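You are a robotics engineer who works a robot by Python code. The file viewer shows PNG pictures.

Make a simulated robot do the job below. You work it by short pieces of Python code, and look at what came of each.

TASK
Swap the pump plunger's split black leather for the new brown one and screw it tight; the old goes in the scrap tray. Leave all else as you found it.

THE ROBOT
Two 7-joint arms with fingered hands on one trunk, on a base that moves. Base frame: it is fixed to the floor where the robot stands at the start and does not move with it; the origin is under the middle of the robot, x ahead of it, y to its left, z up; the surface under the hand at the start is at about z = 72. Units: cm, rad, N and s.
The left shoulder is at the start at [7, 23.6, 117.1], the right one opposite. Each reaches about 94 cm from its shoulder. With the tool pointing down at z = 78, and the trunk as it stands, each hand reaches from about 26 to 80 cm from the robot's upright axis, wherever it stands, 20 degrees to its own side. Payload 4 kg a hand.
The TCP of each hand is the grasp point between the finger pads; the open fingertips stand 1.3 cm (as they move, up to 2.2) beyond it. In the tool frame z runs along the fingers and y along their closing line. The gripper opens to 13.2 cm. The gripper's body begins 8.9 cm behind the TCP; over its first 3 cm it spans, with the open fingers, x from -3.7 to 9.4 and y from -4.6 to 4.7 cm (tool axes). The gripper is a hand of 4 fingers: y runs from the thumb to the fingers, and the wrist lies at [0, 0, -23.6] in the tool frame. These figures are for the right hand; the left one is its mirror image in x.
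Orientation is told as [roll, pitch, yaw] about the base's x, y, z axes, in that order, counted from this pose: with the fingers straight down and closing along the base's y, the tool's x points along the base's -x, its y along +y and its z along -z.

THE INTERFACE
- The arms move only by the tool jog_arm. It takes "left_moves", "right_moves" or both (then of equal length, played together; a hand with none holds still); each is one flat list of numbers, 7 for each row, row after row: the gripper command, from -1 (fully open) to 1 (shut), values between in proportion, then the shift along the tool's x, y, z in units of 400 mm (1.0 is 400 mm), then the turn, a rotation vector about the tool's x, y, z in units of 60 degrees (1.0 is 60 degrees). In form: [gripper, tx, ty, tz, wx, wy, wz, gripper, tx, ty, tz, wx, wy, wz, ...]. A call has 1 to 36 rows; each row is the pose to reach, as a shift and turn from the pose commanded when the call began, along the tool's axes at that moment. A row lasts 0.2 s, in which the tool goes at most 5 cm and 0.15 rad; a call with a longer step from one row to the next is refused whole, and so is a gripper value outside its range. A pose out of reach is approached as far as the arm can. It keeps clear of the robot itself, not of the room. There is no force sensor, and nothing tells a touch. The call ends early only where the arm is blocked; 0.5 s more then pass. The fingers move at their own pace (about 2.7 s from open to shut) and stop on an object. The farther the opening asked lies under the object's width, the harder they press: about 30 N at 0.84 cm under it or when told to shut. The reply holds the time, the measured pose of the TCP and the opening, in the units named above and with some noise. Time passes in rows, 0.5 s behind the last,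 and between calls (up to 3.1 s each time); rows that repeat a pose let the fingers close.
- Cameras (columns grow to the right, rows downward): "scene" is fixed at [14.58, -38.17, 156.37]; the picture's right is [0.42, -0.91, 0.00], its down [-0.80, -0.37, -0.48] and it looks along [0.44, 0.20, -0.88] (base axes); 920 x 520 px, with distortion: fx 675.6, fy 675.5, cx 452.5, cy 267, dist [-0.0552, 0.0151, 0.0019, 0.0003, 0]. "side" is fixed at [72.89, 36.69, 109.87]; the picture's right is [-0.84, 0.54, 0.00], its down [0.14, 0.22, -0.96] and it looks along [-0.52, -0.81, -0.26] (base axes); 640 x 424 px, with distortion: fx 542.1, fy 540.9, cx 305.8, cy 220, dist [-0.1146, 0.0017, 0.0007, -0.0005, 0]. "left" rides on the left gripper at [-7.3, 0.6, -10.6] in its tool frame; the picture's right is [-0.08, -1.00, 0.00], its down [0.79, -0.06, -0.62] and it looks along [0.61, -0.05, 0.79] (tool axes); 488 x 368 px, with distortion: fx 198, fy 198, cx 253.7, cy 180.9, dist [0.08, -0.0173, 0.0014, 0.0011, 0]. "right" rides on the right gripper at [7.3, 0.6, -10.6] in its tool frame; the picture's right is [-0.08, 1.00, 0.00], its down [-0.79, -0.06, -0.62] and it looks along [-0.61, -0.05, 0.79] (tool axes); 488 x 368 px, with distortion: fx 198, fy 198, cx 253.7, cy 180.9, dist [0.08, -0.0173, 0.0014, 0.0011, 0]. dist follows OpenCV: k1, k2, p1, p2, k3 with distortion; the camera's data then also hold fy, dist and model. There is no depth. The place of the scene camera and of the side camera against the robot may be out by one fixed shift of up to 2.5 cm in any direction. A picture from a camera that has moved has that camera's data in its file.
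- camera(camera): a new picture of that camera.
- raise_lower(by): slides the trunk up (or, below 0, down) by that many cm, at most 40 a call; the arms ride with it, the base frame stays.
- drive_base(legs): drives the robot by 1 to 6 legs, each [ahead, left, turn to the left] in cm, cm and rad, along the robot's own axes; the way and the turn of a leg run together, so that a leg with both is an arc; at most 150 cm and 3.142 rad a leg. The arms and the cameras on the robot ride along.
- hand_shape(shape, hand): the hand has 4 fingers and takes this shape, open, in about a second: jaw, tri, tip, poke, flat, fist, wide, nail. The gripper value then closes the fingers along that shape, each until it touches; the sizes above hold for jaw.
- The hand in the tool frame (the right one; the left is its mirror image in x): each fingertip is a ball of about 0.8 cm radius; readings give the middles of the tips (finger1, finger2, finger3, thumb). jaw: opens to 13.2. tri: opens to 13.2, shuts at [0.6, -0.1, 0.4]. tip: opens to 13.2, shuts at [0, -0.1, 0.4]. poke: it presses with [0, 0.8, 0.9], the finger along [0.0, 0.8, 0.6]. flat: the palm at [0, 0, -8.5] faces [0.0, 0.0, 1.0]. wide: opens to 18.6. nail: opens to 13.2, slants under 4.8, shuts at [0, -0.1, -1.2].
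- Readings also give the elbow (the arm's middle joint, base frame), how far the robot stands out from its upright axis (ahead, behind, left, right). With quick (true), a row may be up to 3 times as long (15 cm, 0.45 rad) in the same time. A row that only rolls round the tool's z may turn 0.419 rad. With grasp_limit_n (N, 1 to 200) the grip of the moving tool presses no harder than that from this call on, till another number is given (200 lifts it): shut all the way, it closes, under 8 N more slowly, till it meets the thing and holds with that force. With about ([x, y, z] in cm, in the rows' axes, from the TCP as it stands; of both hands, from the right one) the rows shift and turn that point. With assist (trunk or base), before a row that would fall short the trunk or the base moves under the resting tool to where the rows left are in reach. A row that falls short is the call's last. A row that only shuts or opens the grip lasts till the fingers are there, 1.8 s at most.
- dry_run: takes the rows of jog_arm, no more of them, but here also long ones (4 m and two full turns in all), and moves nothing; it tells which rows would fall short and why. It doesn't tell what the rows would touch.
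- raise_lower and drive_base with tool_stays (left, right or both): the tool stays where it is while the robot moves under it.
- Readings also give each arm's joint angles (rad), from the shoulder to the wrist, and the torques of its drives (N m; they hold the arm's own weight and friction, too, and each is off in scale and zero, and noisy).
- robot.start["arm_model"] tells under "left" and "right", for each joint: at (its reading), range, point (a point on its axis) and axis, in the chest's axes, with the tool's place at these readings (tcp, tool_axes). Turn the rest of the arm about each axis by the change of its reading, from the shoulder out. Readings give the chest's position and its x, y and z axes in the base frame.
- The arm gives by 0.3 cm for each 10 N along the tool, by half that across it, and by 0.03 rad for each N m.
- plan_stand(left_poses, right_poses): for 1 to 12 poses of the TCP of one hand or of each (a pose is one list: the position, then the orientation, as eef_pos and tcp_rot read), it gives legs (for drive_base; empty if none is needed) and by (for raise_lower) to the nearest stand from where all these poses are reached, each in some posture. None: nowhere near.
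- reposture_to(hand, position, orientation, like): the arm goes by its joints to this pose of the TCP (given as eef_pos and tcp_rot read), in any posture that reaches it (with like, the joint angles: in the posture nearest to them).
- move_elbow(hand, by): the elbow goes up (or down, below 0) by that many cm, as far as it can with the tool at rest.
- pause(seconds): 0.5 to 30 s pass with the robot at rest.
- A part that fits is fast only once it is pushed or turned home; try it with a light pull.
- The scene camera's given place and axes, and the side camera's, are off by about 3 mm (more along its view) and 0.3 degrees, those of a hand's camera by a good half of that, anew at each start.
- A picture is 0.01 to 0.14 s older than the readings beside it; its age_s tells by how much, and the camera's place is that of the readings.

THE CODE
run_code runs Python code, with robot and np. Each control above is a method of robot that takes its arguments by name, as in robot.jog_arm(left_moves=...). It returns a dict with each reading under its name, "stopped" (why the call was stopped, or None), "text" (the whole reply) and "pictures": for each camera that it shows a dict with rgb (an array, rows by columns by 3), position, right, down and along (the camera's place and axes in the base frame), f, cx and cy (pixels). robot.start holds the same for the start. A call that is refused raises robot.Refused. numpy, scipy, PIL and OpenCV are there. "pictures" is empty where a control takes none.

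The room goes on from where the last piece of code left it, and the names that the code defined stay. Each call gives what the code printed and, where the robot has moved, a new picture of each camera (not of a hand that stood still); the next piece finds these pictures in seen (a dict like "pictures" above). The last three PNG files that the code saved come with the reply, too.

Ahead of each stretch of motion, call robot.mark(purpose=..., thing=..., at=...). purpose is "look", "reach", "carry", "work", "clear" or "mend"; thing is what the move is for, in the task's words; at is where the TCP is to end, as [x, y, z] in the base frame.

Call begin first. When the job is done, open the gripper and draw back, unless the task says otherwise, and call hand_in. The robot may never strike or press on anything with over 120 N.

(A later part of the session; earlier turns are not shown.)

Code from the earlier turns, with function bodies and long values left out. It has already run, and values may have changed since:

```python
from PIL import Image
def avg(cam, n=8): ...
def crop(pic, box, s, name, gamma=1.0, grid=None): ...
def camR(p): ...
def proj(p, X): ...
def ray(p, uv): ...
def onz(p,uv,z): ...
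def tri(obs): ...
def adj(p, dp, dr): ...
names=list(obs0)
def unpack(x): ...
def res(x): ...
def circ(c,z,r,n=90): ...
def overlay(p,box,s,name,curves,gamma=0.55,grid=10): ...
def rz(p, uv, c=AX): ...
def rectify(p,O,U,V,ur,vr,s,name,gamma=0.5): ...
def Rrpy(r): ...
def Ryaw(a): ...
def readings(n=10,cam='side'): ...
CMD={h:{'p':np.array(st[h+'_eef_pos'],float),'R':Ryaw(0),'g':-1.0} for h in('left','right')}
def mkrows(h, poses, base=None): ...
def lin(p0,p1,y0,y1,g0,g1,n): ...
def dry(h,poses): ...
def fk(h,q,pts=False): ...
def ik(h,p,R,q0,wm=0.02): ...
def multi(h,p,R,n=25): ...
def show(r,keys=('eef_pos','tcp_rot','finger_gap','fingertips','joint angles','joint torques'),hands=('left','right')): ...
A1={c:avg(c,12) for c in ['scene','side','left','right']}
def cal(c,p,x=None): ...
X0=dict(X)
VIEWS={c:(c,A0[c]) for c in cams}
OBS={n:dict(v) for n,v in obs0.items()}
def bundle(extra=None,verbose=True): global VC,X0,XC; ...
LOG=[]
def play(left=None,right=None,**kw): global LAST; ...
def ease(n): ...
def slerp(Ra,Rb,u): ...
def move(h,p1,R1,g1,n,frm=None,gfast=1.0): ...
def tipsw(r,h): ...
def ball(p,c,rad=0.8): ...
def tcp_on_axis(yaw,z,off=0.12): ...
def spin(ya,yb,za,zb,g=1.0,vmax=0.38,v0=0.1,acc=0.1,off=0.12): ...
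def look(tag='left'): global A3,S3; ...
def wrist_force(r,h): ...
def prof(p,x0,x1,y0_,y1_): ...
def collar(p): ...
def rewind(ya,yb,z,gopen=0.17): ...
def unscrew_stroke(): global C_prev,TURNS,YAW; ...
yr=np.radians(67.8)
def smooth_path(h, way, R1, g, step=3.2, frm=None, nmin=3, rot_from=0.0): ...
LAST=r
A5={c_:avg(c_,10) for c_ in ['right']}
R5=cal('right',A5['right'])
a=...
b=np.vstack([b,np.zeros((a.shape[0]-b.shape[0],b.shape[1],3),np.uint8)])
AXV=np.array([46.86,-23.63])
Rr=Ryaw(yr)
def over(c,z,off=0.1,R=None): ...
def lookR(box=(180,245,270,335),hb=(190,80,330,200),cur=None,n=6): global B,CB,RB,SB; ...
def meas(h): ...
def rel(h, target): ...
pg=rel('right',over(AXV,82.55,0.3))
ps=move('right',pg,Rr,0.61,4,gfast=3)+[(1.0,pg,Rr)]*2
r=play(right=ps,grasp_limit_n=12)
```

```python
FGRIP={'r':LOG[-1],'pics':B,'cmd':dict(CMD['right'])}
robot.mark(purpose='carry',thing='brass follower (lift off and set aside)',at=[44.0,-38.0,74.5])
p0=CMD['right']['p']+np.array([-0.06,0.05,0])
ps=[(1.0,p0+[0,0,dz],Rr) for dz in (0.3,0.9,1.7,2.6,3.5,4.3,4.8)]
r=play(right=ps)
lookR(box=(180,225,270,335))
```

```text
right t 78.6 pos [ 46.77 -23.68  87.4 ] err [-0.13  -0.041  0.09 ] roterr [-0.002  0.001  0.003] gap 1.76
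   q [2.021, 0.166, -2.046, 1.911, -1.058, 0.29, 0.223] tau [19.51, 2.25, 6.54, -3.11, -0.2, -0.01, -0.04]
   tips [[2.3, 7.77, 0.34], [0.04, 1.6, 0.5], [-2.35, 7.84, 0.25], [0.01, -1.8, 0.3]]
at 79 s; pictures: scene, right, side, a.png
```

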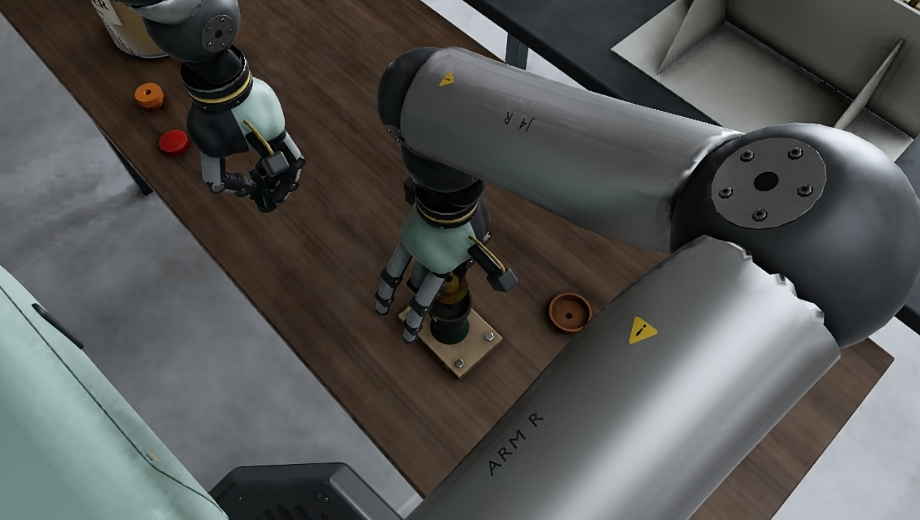

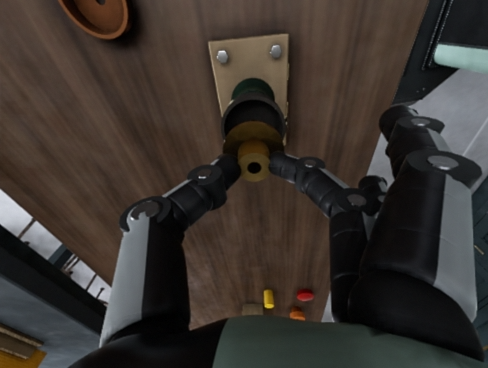

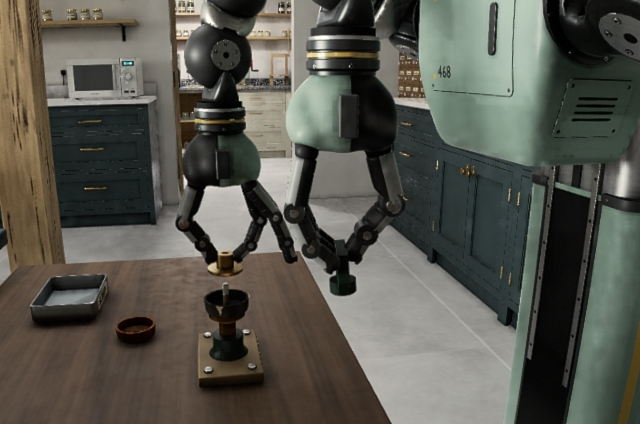

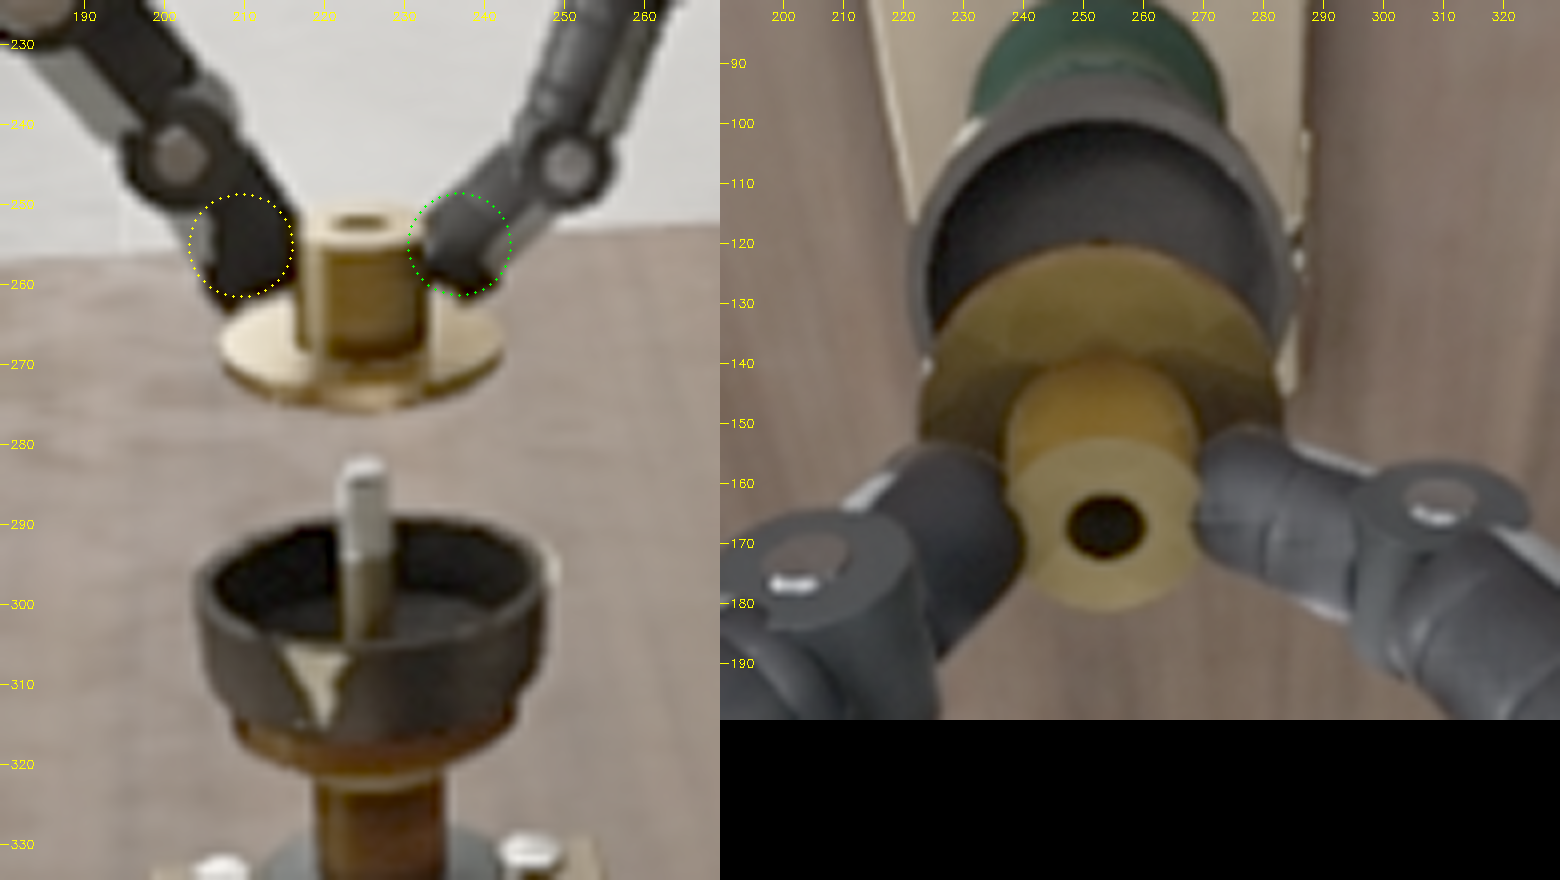

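```python
FFREE={'r':LOG[-1],'pics':B,'cmd':dict(CMD['right'])}
FS=np.array([44.0,-38.0])
ps=smooth_path('right',[[44.6,-34.5,87.0],[44,-38,81],[44,-38,75.1]],Rr,1.0)
ps+=[(1.0,np.array([44,-38,z]),Rr) for z in(74.7,74.5)]
r=play(right=ps)
u=proj(SB,[44,-38,73])[0].astype(int); print(u)
lookR(box=(u[0]-45,u[1]-60,u[0]+45,u[1]+30),cur=[circ(meas('right')[:2]-0.1*Rr[:2,1],72.3,2.2,40)])
```

```text
right t 81.9 pos [ 43.87 -38.08  74.57] err [-0.13 -0.08  0.07] roterr [-0.002  0.001  0.003] gap 1.76
   q [1.721, 0.529, -2.147, 1.911, -1.058, -0.042, -0.155] tau [19.2, 0.15, 6.72, -0.75, -0.24, -0.07, 0.05]
   tips [[2.3, 7.77, 0.34], [0.04, 1.6, 0.5], [-2.35, 7.84, 0.25], [0.01, -1.8, 0.3]]
[206 310]
at 82 s; pictures: scene, right, side, a.png
```

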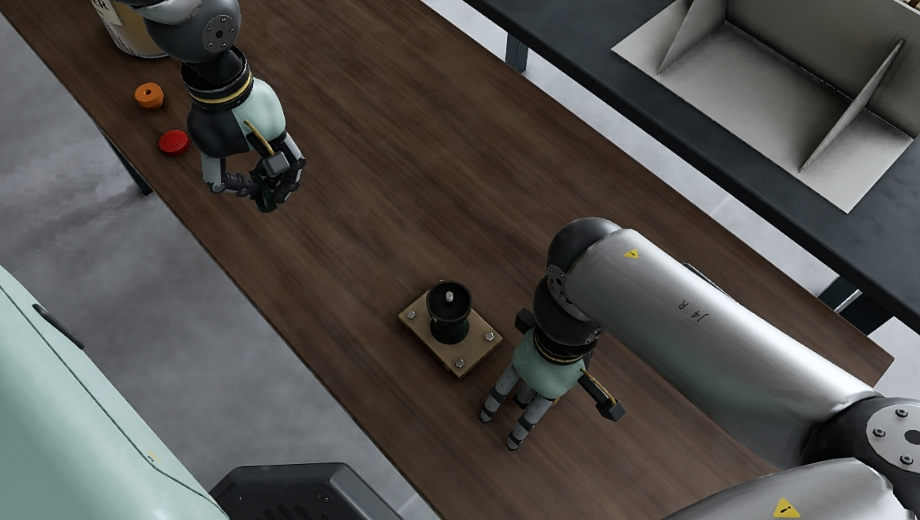

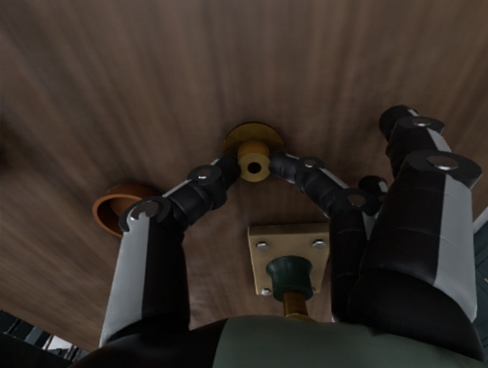

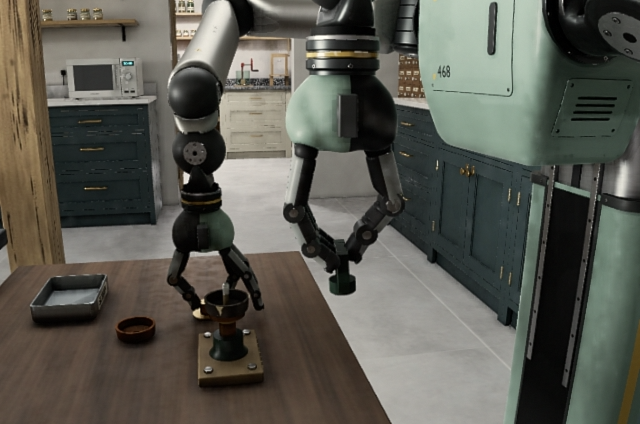

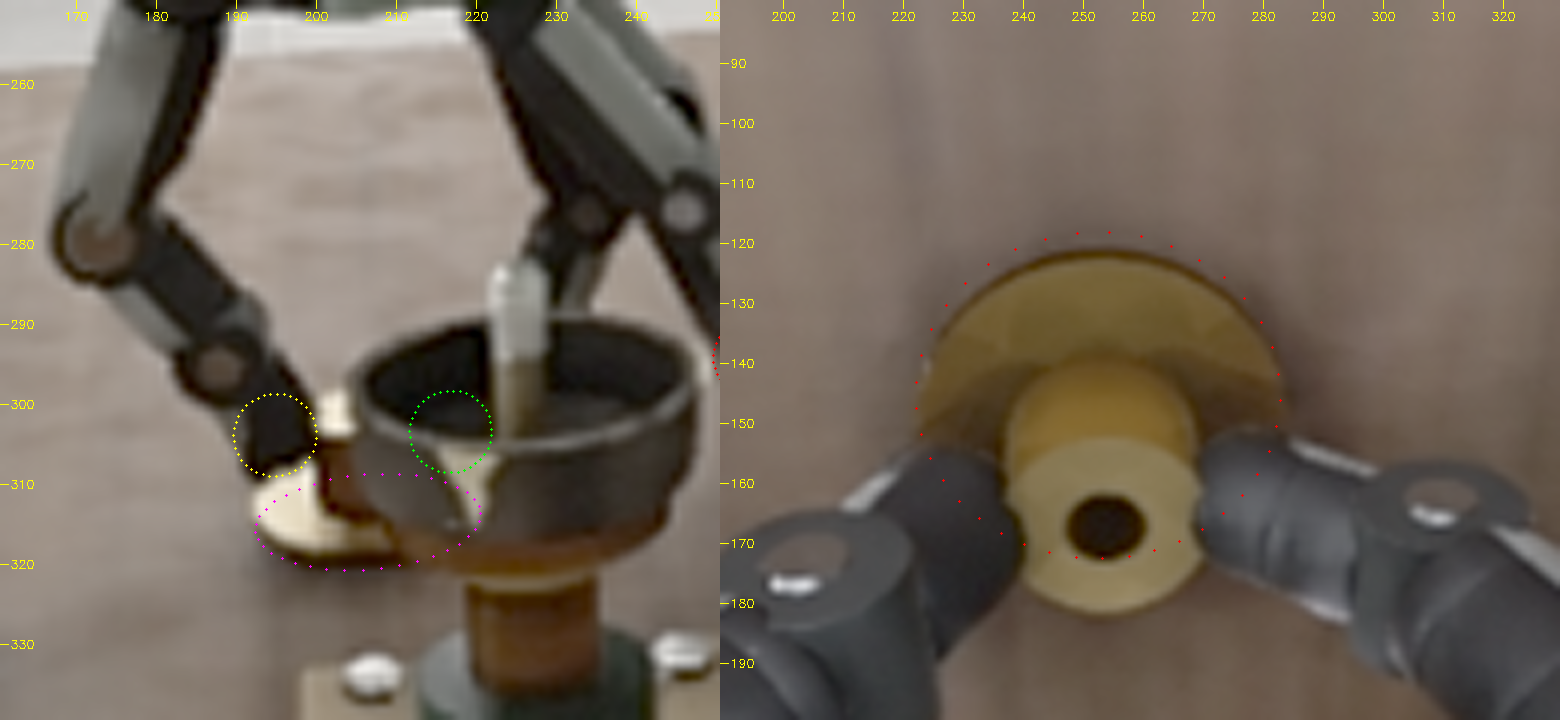

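```python
FSET={'r':LOG[-1],'pics':B,'cmd':dict(CMD['right'])}
robot.mark(purpose='clear',thing='brass follower',at=[44.3,-36.5,84.5])
p0=CMD['right']['p']
ps=[(0.45,p0,Rr)]
ps+=smooth_path('right',[p0+[0,0,5],[44.3,-36.5,84.5]],Rr,-0.2,frm=(0.45,p0,Rr))
r=play(right=ps)
robot.mark(purpose='reach',thing='old black leather',at=[46.8,-23.6,81.0])
r=robot.hand_shape(shape='jaw',hand='right'); CMD['right']['g']=-1.0; print(r['right_fingertips'])
r=play(right=smooth_path('right',[[46.2,-27,87.0],over(AXV,86.0,0.15),over(AXV,83.6,0.15)],Rr,-0.12))
lookR(cur=[circ(AXV,81.27,2.85,60)],hb=(180,70,330,200))
```

```text
right t 84.6 pos [ 44.12 -36.46  84.56] err [-0.18  0.04  0.06] roterr [-0.004  0.002  0.003] gap 7.67
   q [1.908, 0.545, -2.035, 2.025, -1.194, 0.133, -0.052] tau [18.27, -0.25, 6.98, -1.56, -0.06, -0.21, 0.05]
   tips [[2.29, 9.79, -0.78], [-0.01, 4.68, 0.48], [-2.31, 9.81, -0.78], [-0.05, -4.78, 0.36]]
[[2.27, 7.64, 0.45], [-0.03, 7.36, 0.52], [-2.34, 7.6, 0.49], [-0.03, -7.2, 0.42]]
right t 87.4 pos [ 46.51 -23.41  83.57] err [-0.211  0.163 -0.03 ] roterr [-0.004  0.002  0.003] gap 7.58
   q [1.836, 0.197, -1.941, 1.878, -1.196, 0.152, 0.169] tau [18.83, 2.26, 6.56, -2.1, -0.05, -0.24, -0.03]
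   tips [[2.35, 4.39, 0.47], [0.0, 4.39, 0.48], [-2.33, 4.42, 0.45], [-0.07, -4.85, 0.4]]
at 87 s; pictures: scene, right, side, a.png
```

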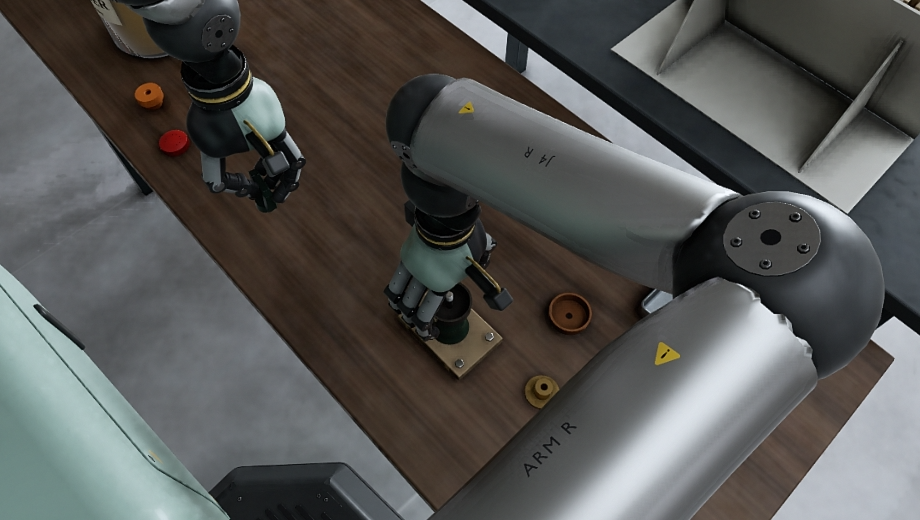

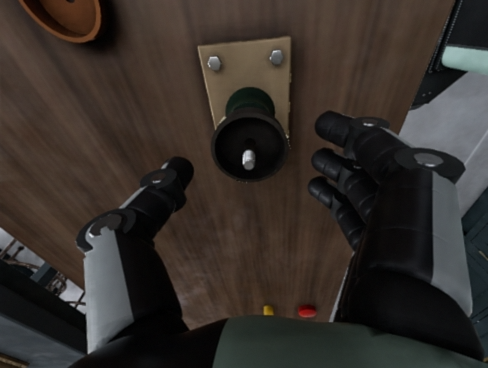

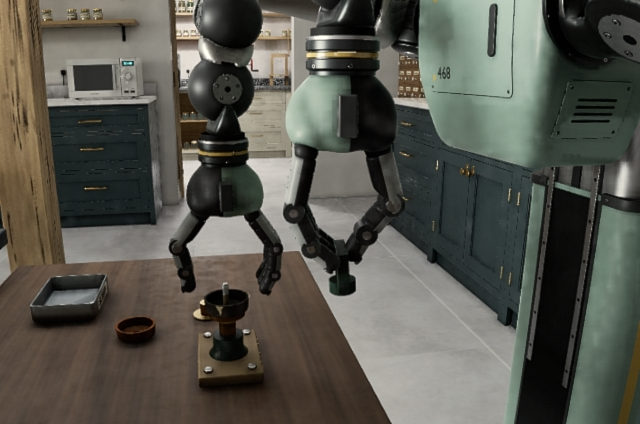

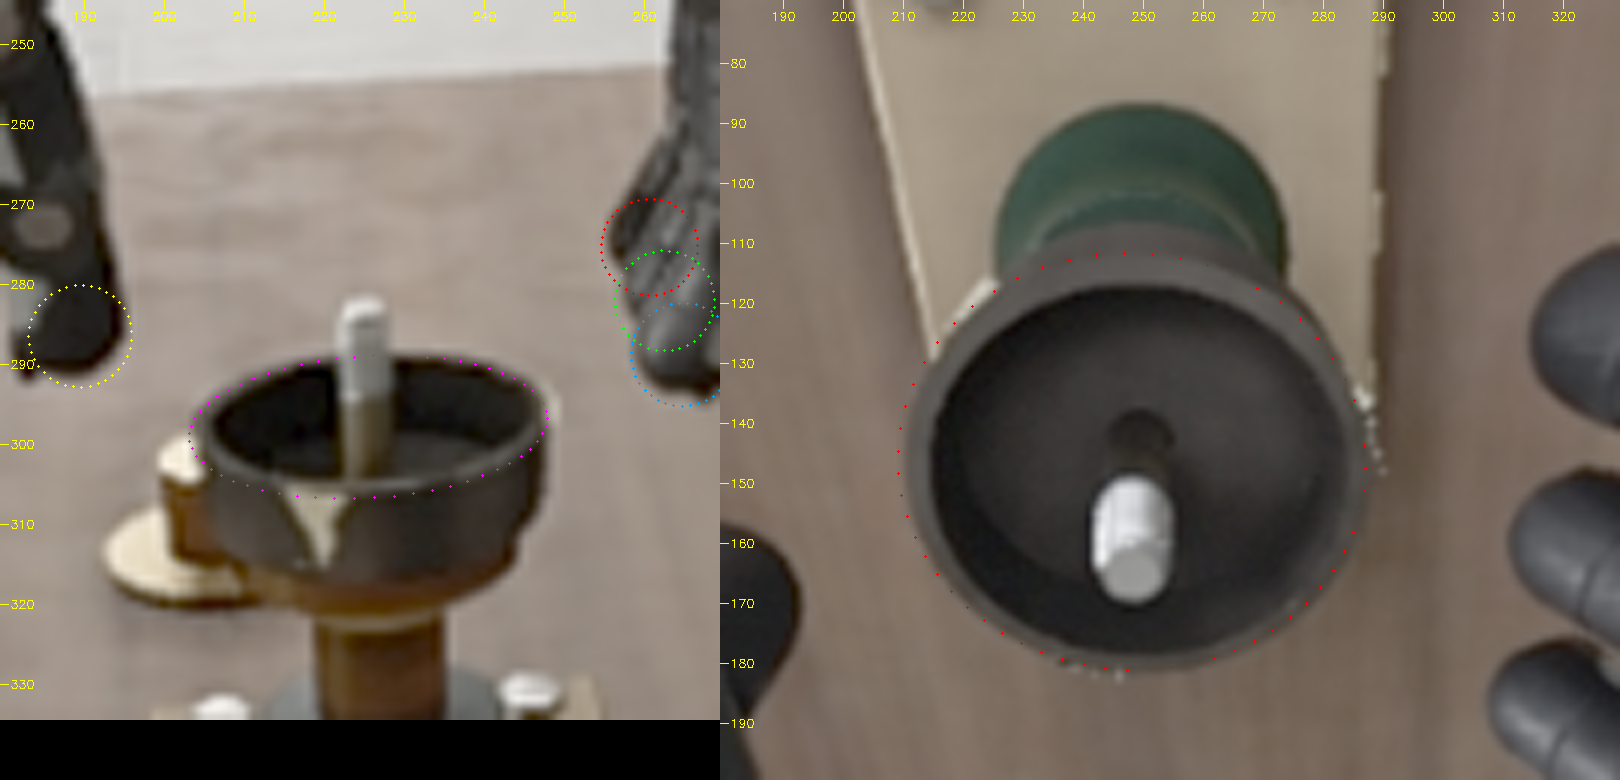

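```python
OLDPRE={'r':LOG[-1],'pics':B}
pg=over(AXV,81.15,0.1)+np.array([0.15,-0.1,0])
r=play(right=move('right',pg,Rr,0.0,4,gfast=1.0)+[(1.0,pg,Rr)]*2,grasp_limit_n=10)
print(wrist_force(r,'right')[0])
lookR(cur=[circ(AXV,81.27,2.85,60)],hb=(180,90,330,220))
```

```text
right t 90.1 pos [ 46.87 -23.7   81.18] err [-0.047 -0.008  0.03 ] roterr [-0.002  0.001  0.003] gap 4.73
   q [1.791, 0.188, -1.972, 1.847, -1.171, 0.11, 0.147] tau [19.38, 1.59, 6.96, -1.63, -0.14, -0.17, 0.03]
   tips [[2.31, 2.38, 0.63], [-0.08, 3.47, 0.54], [-2.3, 2.41, 0.59], [-0.02, -3.82, 0.49]]
[-0.593  0.604]
at 90 s; pictures: scene, right, side, a.png
```

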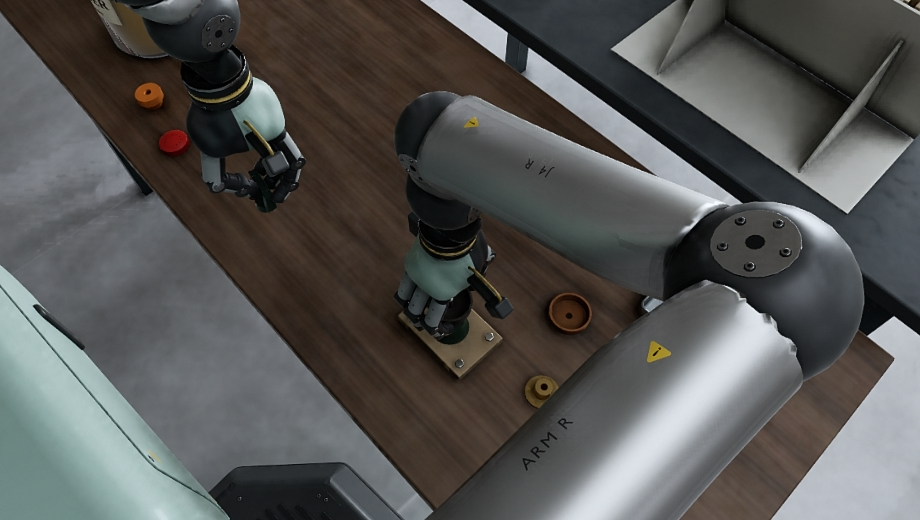

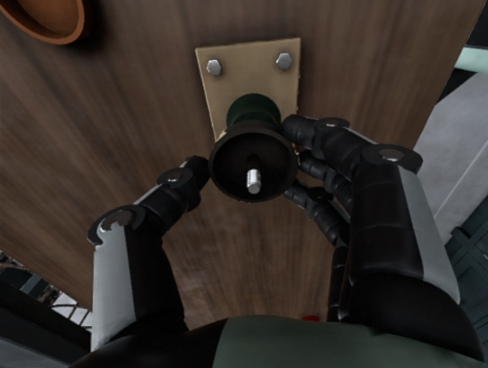

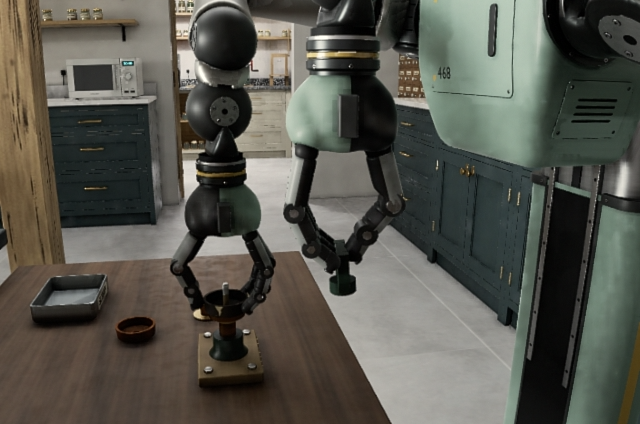

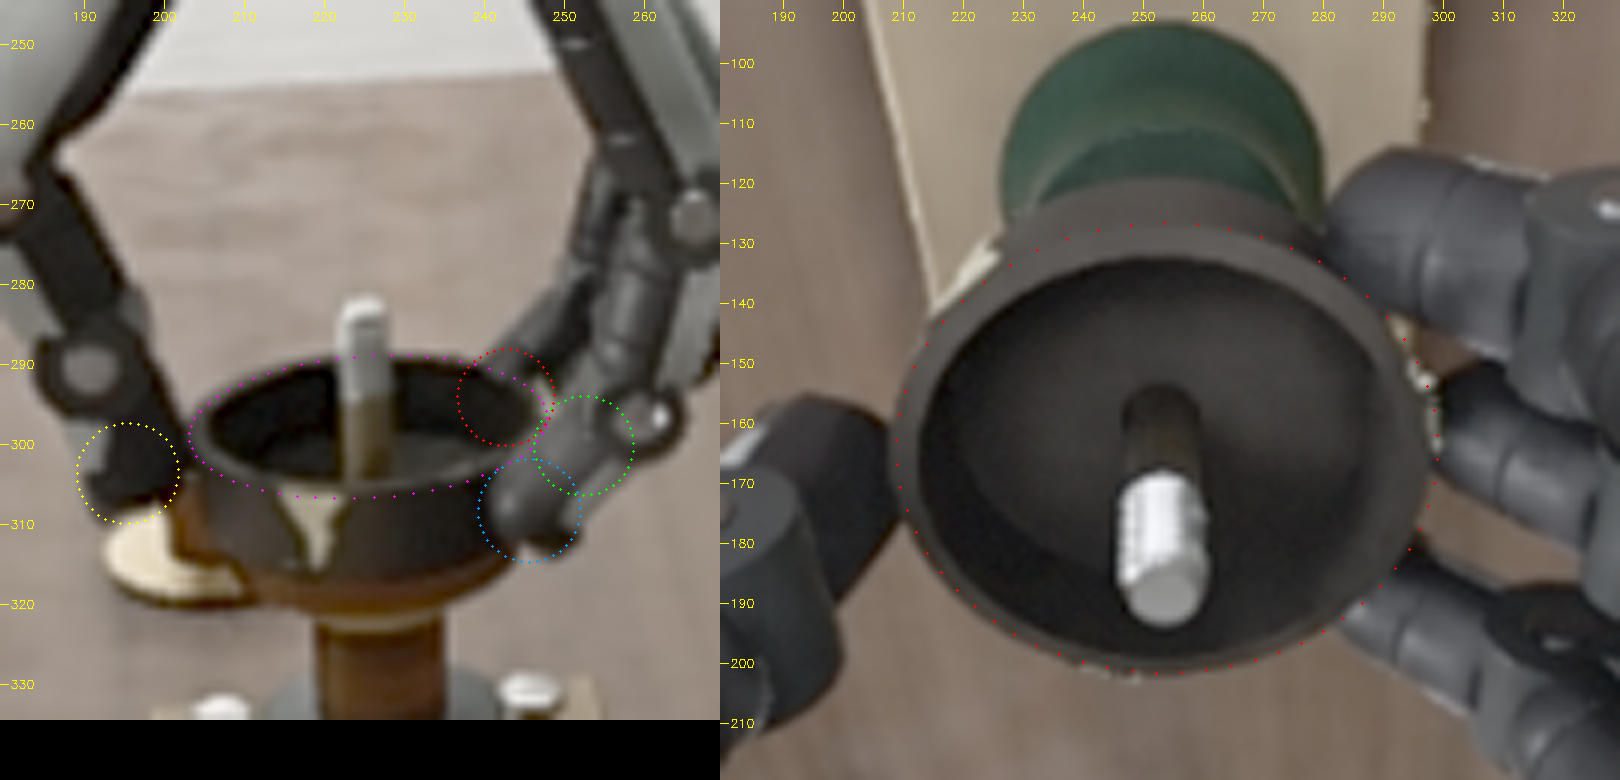

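```python
OLDGRIP={'r':LOG[-1],'pics':B,'cmd':dict(CMD['right'])}
robot.mark(purpose='carry',thing='old black leather (to the scrap tray)',at=[62.1,-53.3,74.0])
p0=CMD['right']['p']
r=play(right=[(1.0,p0+[0,0,dz],Rr) for dz in (0.3,0.9,1.7,2.6,3.5,4.3,4.8)])
lookR(box=(180,225,270,335),hb=(180,90,330,220))
cs4=cal('scene',A1['scene'])
TC=np.array([onz(cs4,uv,75.0) for uv in [(684,261),(761.5,322),(714.5,373),(639.5,303.5)]]); print(TC,TC.mean(0))
crop(A1['scene'],(625,250,775,385),6,'b.png',0.6,10)
```

```text
right t 92.1 pos [ 46.9  -23.51  86.18] err [-0.017  0.182  0.23 ] roterr [-0.002  0.001  0.003] gap 4.46
   q [1.874, 0.204, -1.916, 1.874, -1.216, 0.197, 0.164] tau [19.24, 1.67, 6.93, -2.43, -0.13, -0.13, -0.02]
   tips [[2.3, 2.39, 0.47], [0.0, 3.32, 0.47], [-2.35, 2.33, 0.44], [0.01, -3.58, 0.38]]
[[ 68.696 -49.213  75.   ]
 [ 64.04  -61.107  75.   ]
 [ 54.455 -57.144  75.   ]
 [ 59.838 -45.516  75.   ]] [ 61.757 -53.245  75.   ]
at 92 s; pictures: scene, right, side, a.png, b.png
```

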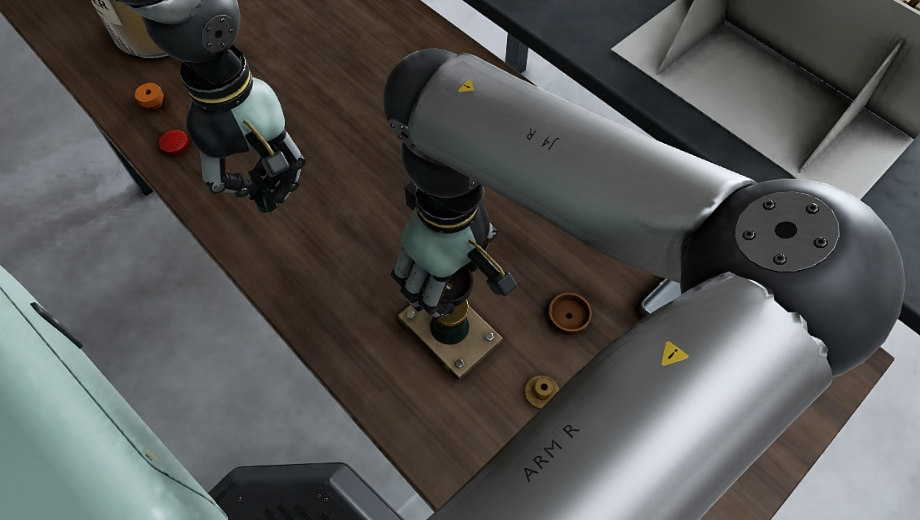

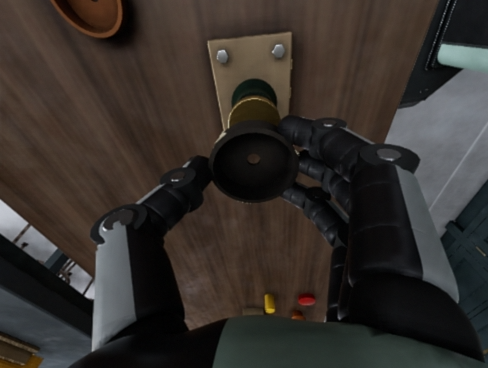

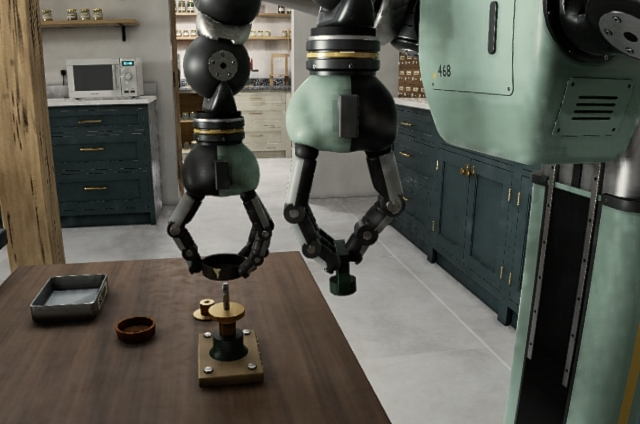

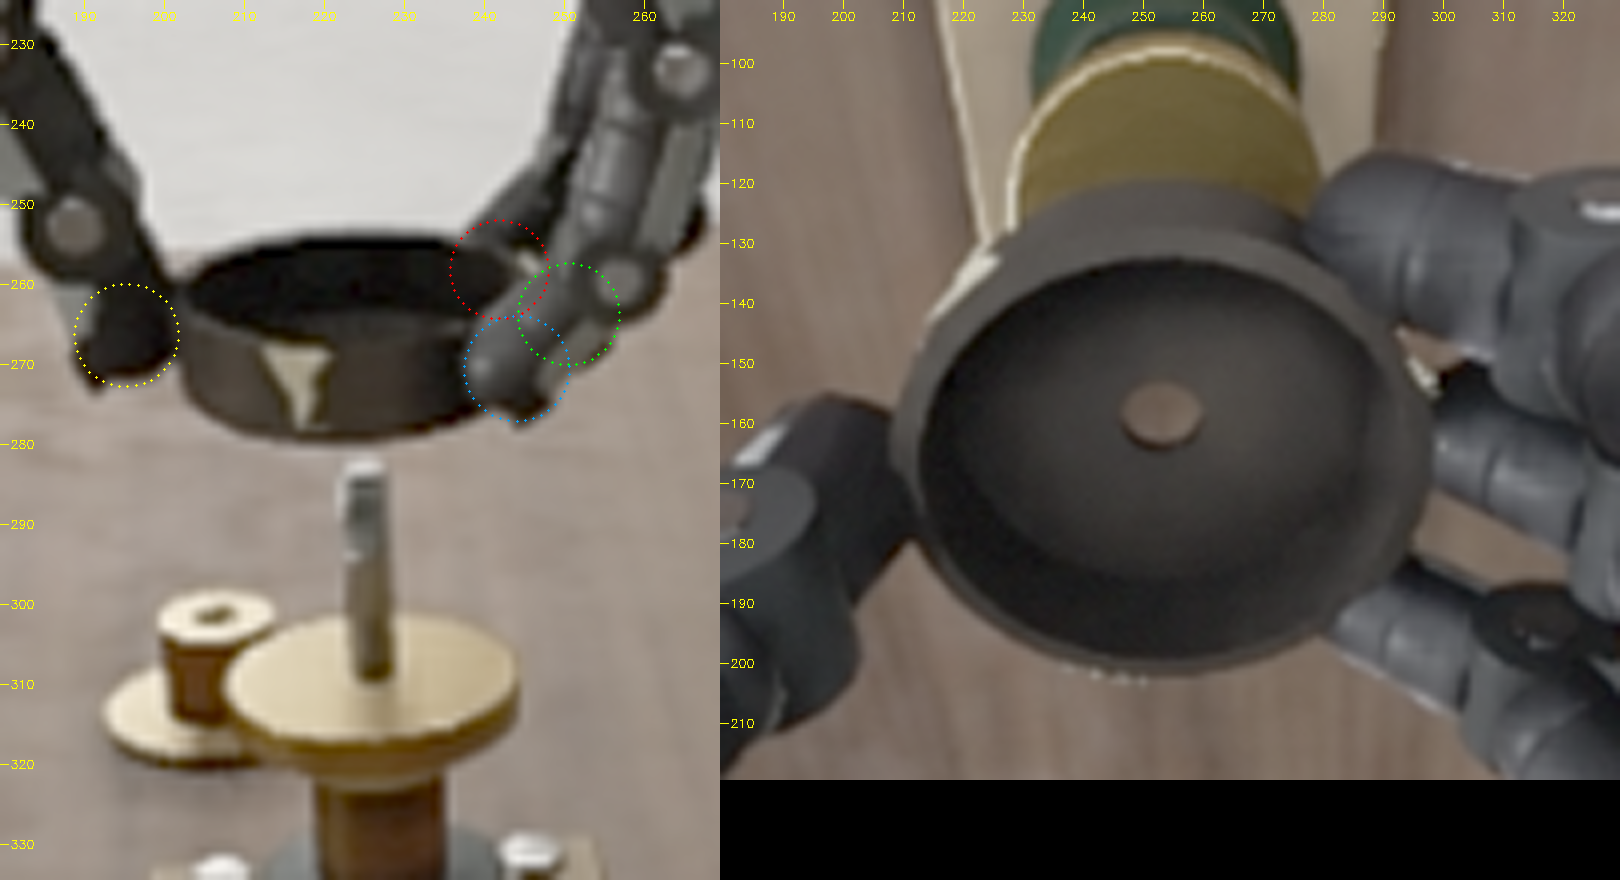

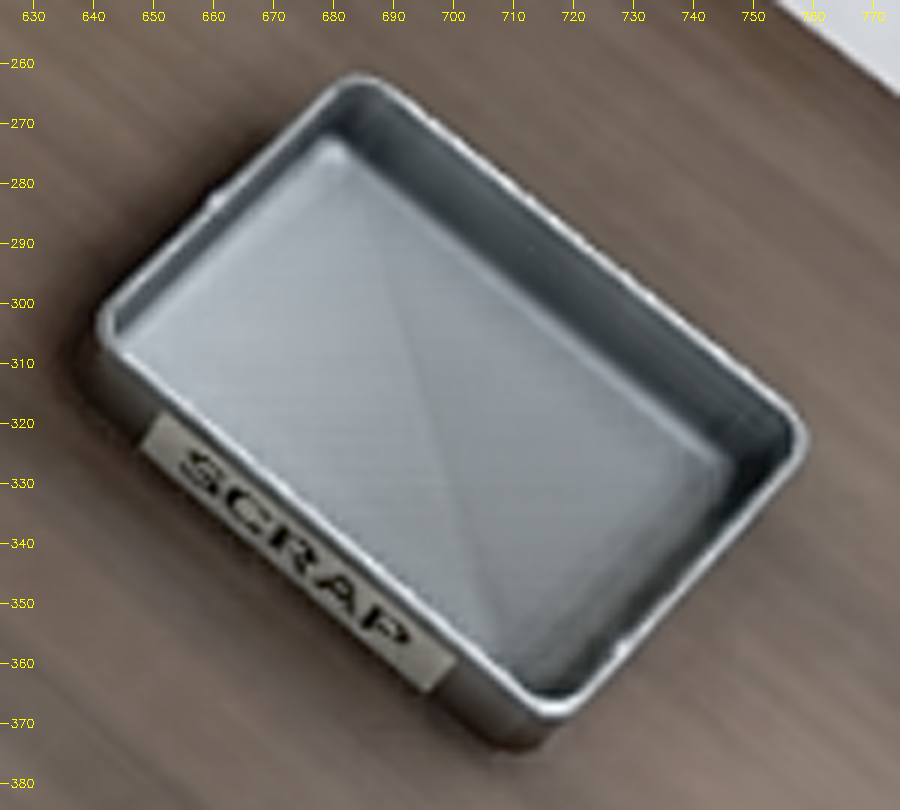

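```python
OLDFREE={'r':LOG[-1],'pics':B,'cmd':dict(CMD['right'])}
TC[2]=onz(cs4,(716.5,370.5),75.0); tc=TC.mean(0); print(tc)
Rt=Ryaw(np.radians(-22.2))
tp=np.array([tc[0],tc[1],0])+0.1*Rt[:,1]+[0.08,0,0]
ps=smooth_path('right',[[49.5,-29,86.3],tp+[-0.5,1,81],tp+[0,0,76.9]],Rt,1.0)
rr=dry('right',ps+[(1.0,tp+[0,0,74.0],Rt)])
if 'every row' in rr['text']:
    r=play(right=ps)
    u=proj(SB,[tc[0],tc[1],76])[0].astype(int)
    lookR(box=(max(0,u[0]-55),u[1]-55,u[0]+55,u[1]+40),hb=(150,60,360,220))
```

```text
[ 61.866 -53.283  75.   ]
every row is in reach
right fingertips at the last pose, as now bent (base frame): [[60.7, -50.2, 73.5], [63.2, -50.1, 73.5], [65.0, -51.9, 73.5], [60.6, -56.5, 73.7]]
right t 95.8 pos [ 62.   -53.34  76.99] err [ 0.016 -0.15   0.09 ] roterr [0.001 0.002 0.002] gap 4.46
   q [1.588, 0.304, -2.051, 0.803, -1.227, 0.335, 0.632] tau [26.21, 1.0, 4.38, -2.86, -0.04, -0.2, 0.02]
   tips [[2.3, 2.39, 0.47], [0.0, 3.32, 0.47], [-2.35, 2.33, 0.44], [0.01, -3.58, 0.38]]
at 96 s; pictures: scene, right, side
```

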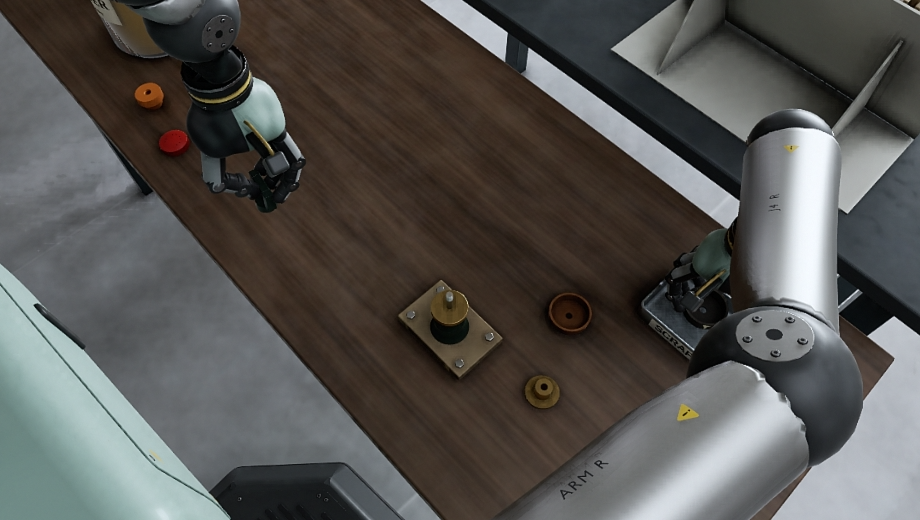

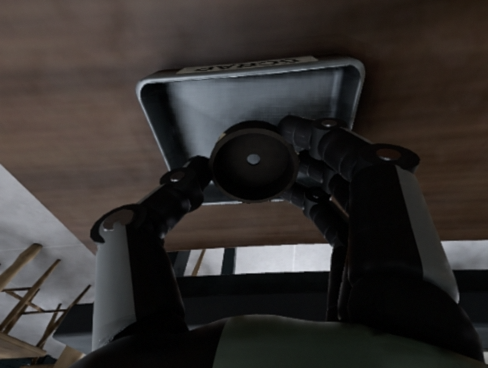

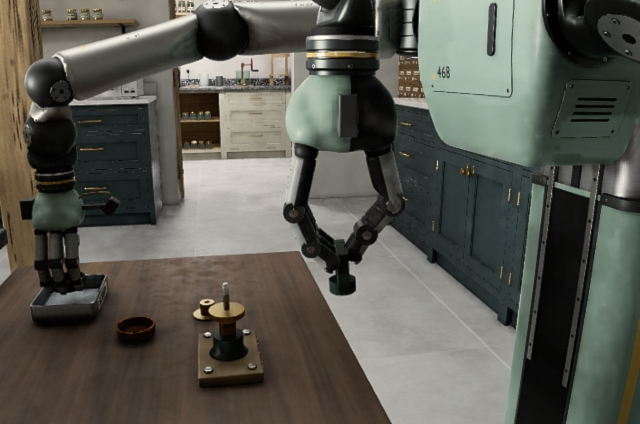

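```python
p0=CMD['right']['p']; pl=np.array([p0[0],p0[1]+0.05,73.95])
r=play(right=move('right',pl,Rt,1.0,4)+[(0.03,pl,Rt)]*2)
chk=robot.camera(camera='right')['pictures']['right']; crop(chk,(100,40,400,260),3,'b.png',0.6)
if not r['stopped'] and r['right_finger_gap']>6:
    robot.mark(purpose='reach',thing='new brown leather',at=[55.4,-37.4,73.75])
    NEW=np.array([55.41,-37.43]); Rn=Ryaw(np.radians(22.8))
    ps=[(0.03,pl+[0,0,dz],Rt) for dz in (0.7,2.0,3.5)]
    ps+=smooth_path('right',[pl+[-1,2.5,5.3],over(NEW,79.2,0.1,Rn)+[0.5,-1.5,0],over(NEW,76.6,0.1,Rn)],Rn,-0.12,frm=ps[-1])
    r=play(right=ps)
    u=proj(SB,[NEW[0],NEW[1],75])[0].astype(int)
    lookR(box=(u[0]-50,u[1]-55,u[0]+50,u[1]+35),hb=(180,70,330,200),cur=[circ(NEW,73.8,2.87,60),circ(NEW,72.68,0.45,20)])
```

```text
right t 98.9 pos [ 61.93 -53.25  73.9 ] err [-0.054 -0.11  -0.05 ] roterr [0.001 0.002 0.002] gap 6.5
   q [1.532, 0.281, -2.059, 0.749, -1.185, 0.332, 0.621] tau [26.09, 0.71, 4.23, -2.7, -0.03, -0.12, 0.05]
   tips [[2.3, 3.94, 0.6], [-0.1, 4.11, 0.55], [-2.29, 3.97, 0.43], [-0.02, -4.16, 0.45]]
right t 102.3 pos [ 55.55 -37.32  76.68] err [0.179 0.018 0.08 ] roterr [-0.001  0.004  0.004] gap 7.36
   q [1.674, 0.333, -2.025, 1.452, -1.164, 0.143, 0.419] tau [22.4, 0.77, 6.73, -1.63, -0.07, -0.12, 0.03]
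   tips [[2.37, 4.39, 0.59], [0.06, 4.45, 0.51], [-2.26, 4.5, 0.5], [-0.02, -4.61, 0.35]]
at 102 s; pictures: scene, right, side, b.png, a.png
```

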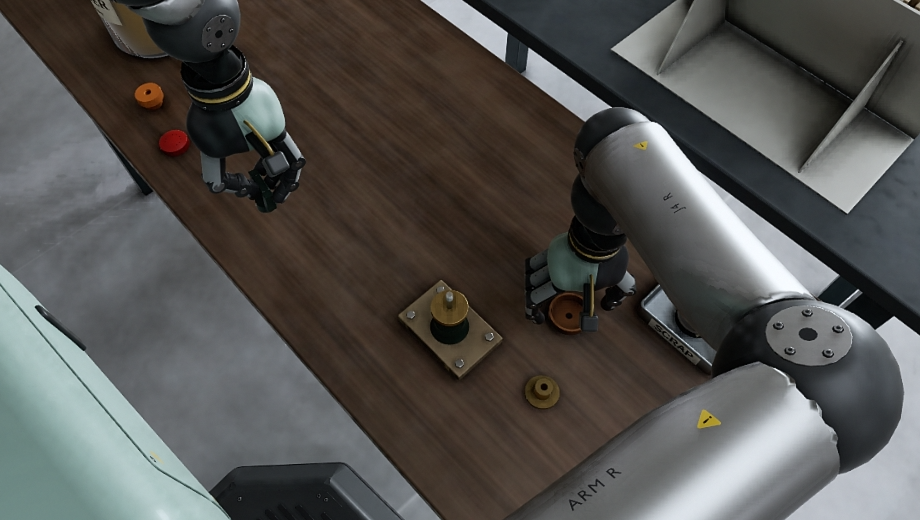

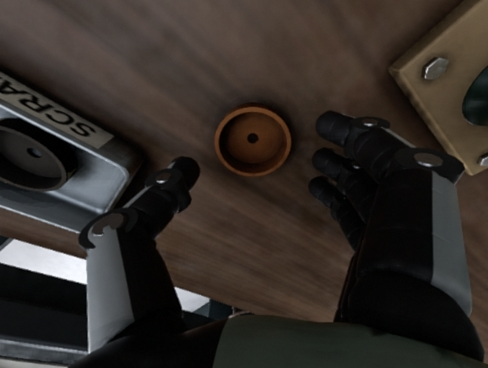

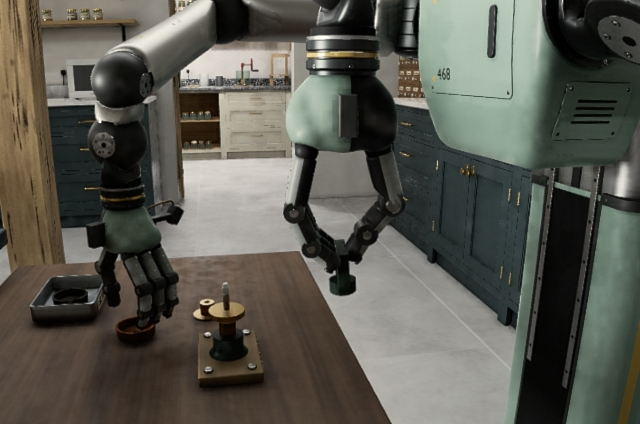

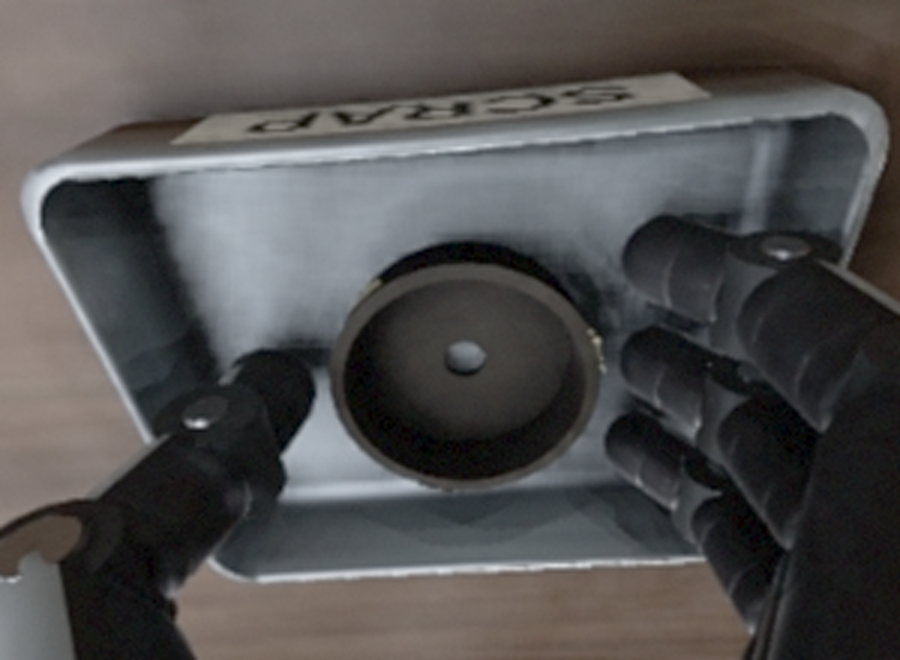

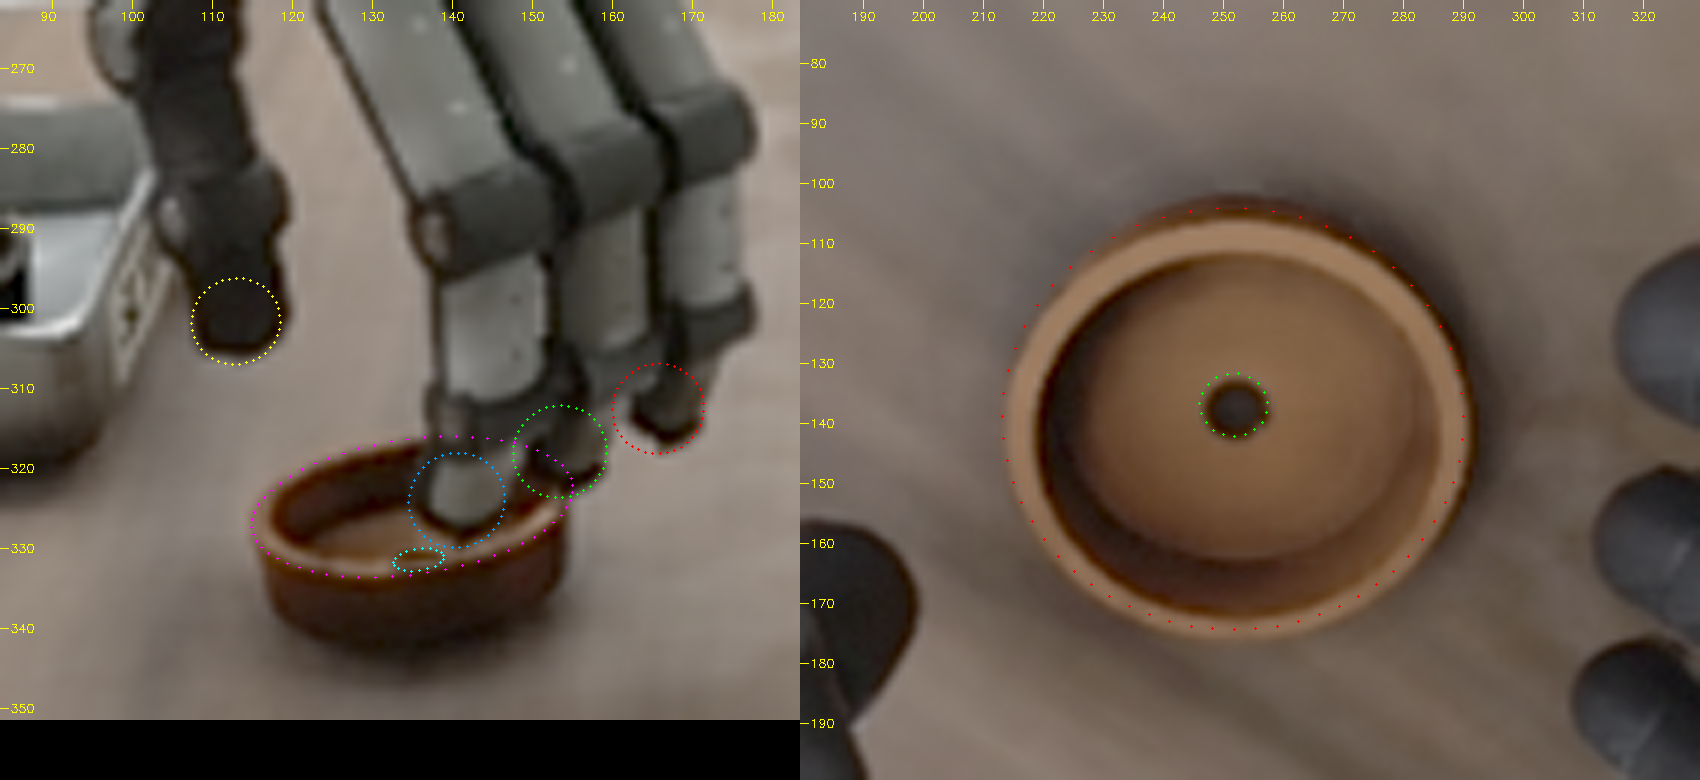

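```python
NEWPRE={'r':LOG[-1],'pics':B}
pg=over(NEW+[0.05,0.03],73.7,0.1,Rn)+np.array([-0.04,0,0])
r=play(right=move('right',pg,Rn,0.0,4)+[(1.0,pg,Rn)]*2,grasp_limit_n=10)
NEWGRIP={'r':LOG[-1],'pic':avg('right',6)}
crop(NEWGRIP['pic'],(180,90,330,220),6,'b.png',0.5,10)
if not r['stopped'] and 4.0<r['right_finger_gap']<6:
    robot.mark(purpose='carry',thing='new brown leather (onto the stud)',at=[46.86,-23.68,81.2])
    hp=OLDGRIP['cmd']['p'].copy(); hp[2]=85.25
    ps=[(1.0,pg+[0,0,0.5],Rn)]
    ps+=smooth_path('right',[pg+[-0.5,0.8,8],[51.5,-31,86.8],[hp[0],hp[1],86.6],hp],Rr,1.0,frm=ps[-1],step=3.0)
    r=play(right=ps)
    lookR(box=(180,225,270,335),hb=(180,90,330,220))
```

```text
right t 104.9 pos [ 55.37 -37.31  73.73] err [-0.011 -0.002  0.03 ] roterr [-0.001  0.004  0.004] gap 4.61
   q [1.614, 0.314, -2.053, 1.41, -1.114, 0.112, 0.405] tau [23.08, 0.9, 6.55, -1.63, -0.19, -0.18, 0.01]
   tips [[2.33, 2.46, 0.6], [-0.01, 3.59, 0.51], [-2.34, 2.38, 0.56], [0.01, -3.64, 0.39]]
right t 108.0 pos [ 47.03 -23.7   85.33] err [ 0.113 -0.008  0.08 ] roterr [-0.002 -0.001 -0.001] gap 4.48
   q [1.871, 0.206, -1.929, 1.878, -1.203, 0.188, 0.166] tau [19.9, 2.38, 7.24, -1.94, -0.07, -0.11, 0.03]
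   tips [[2.36, 2.29, 0.47], [0.01, 3.32, 0.48], [-2.29, 2.43, 0.51], [0.02, -3.47, 0.31]]
at 108 s; pictures: scene, right, side, b.png, a.png
```

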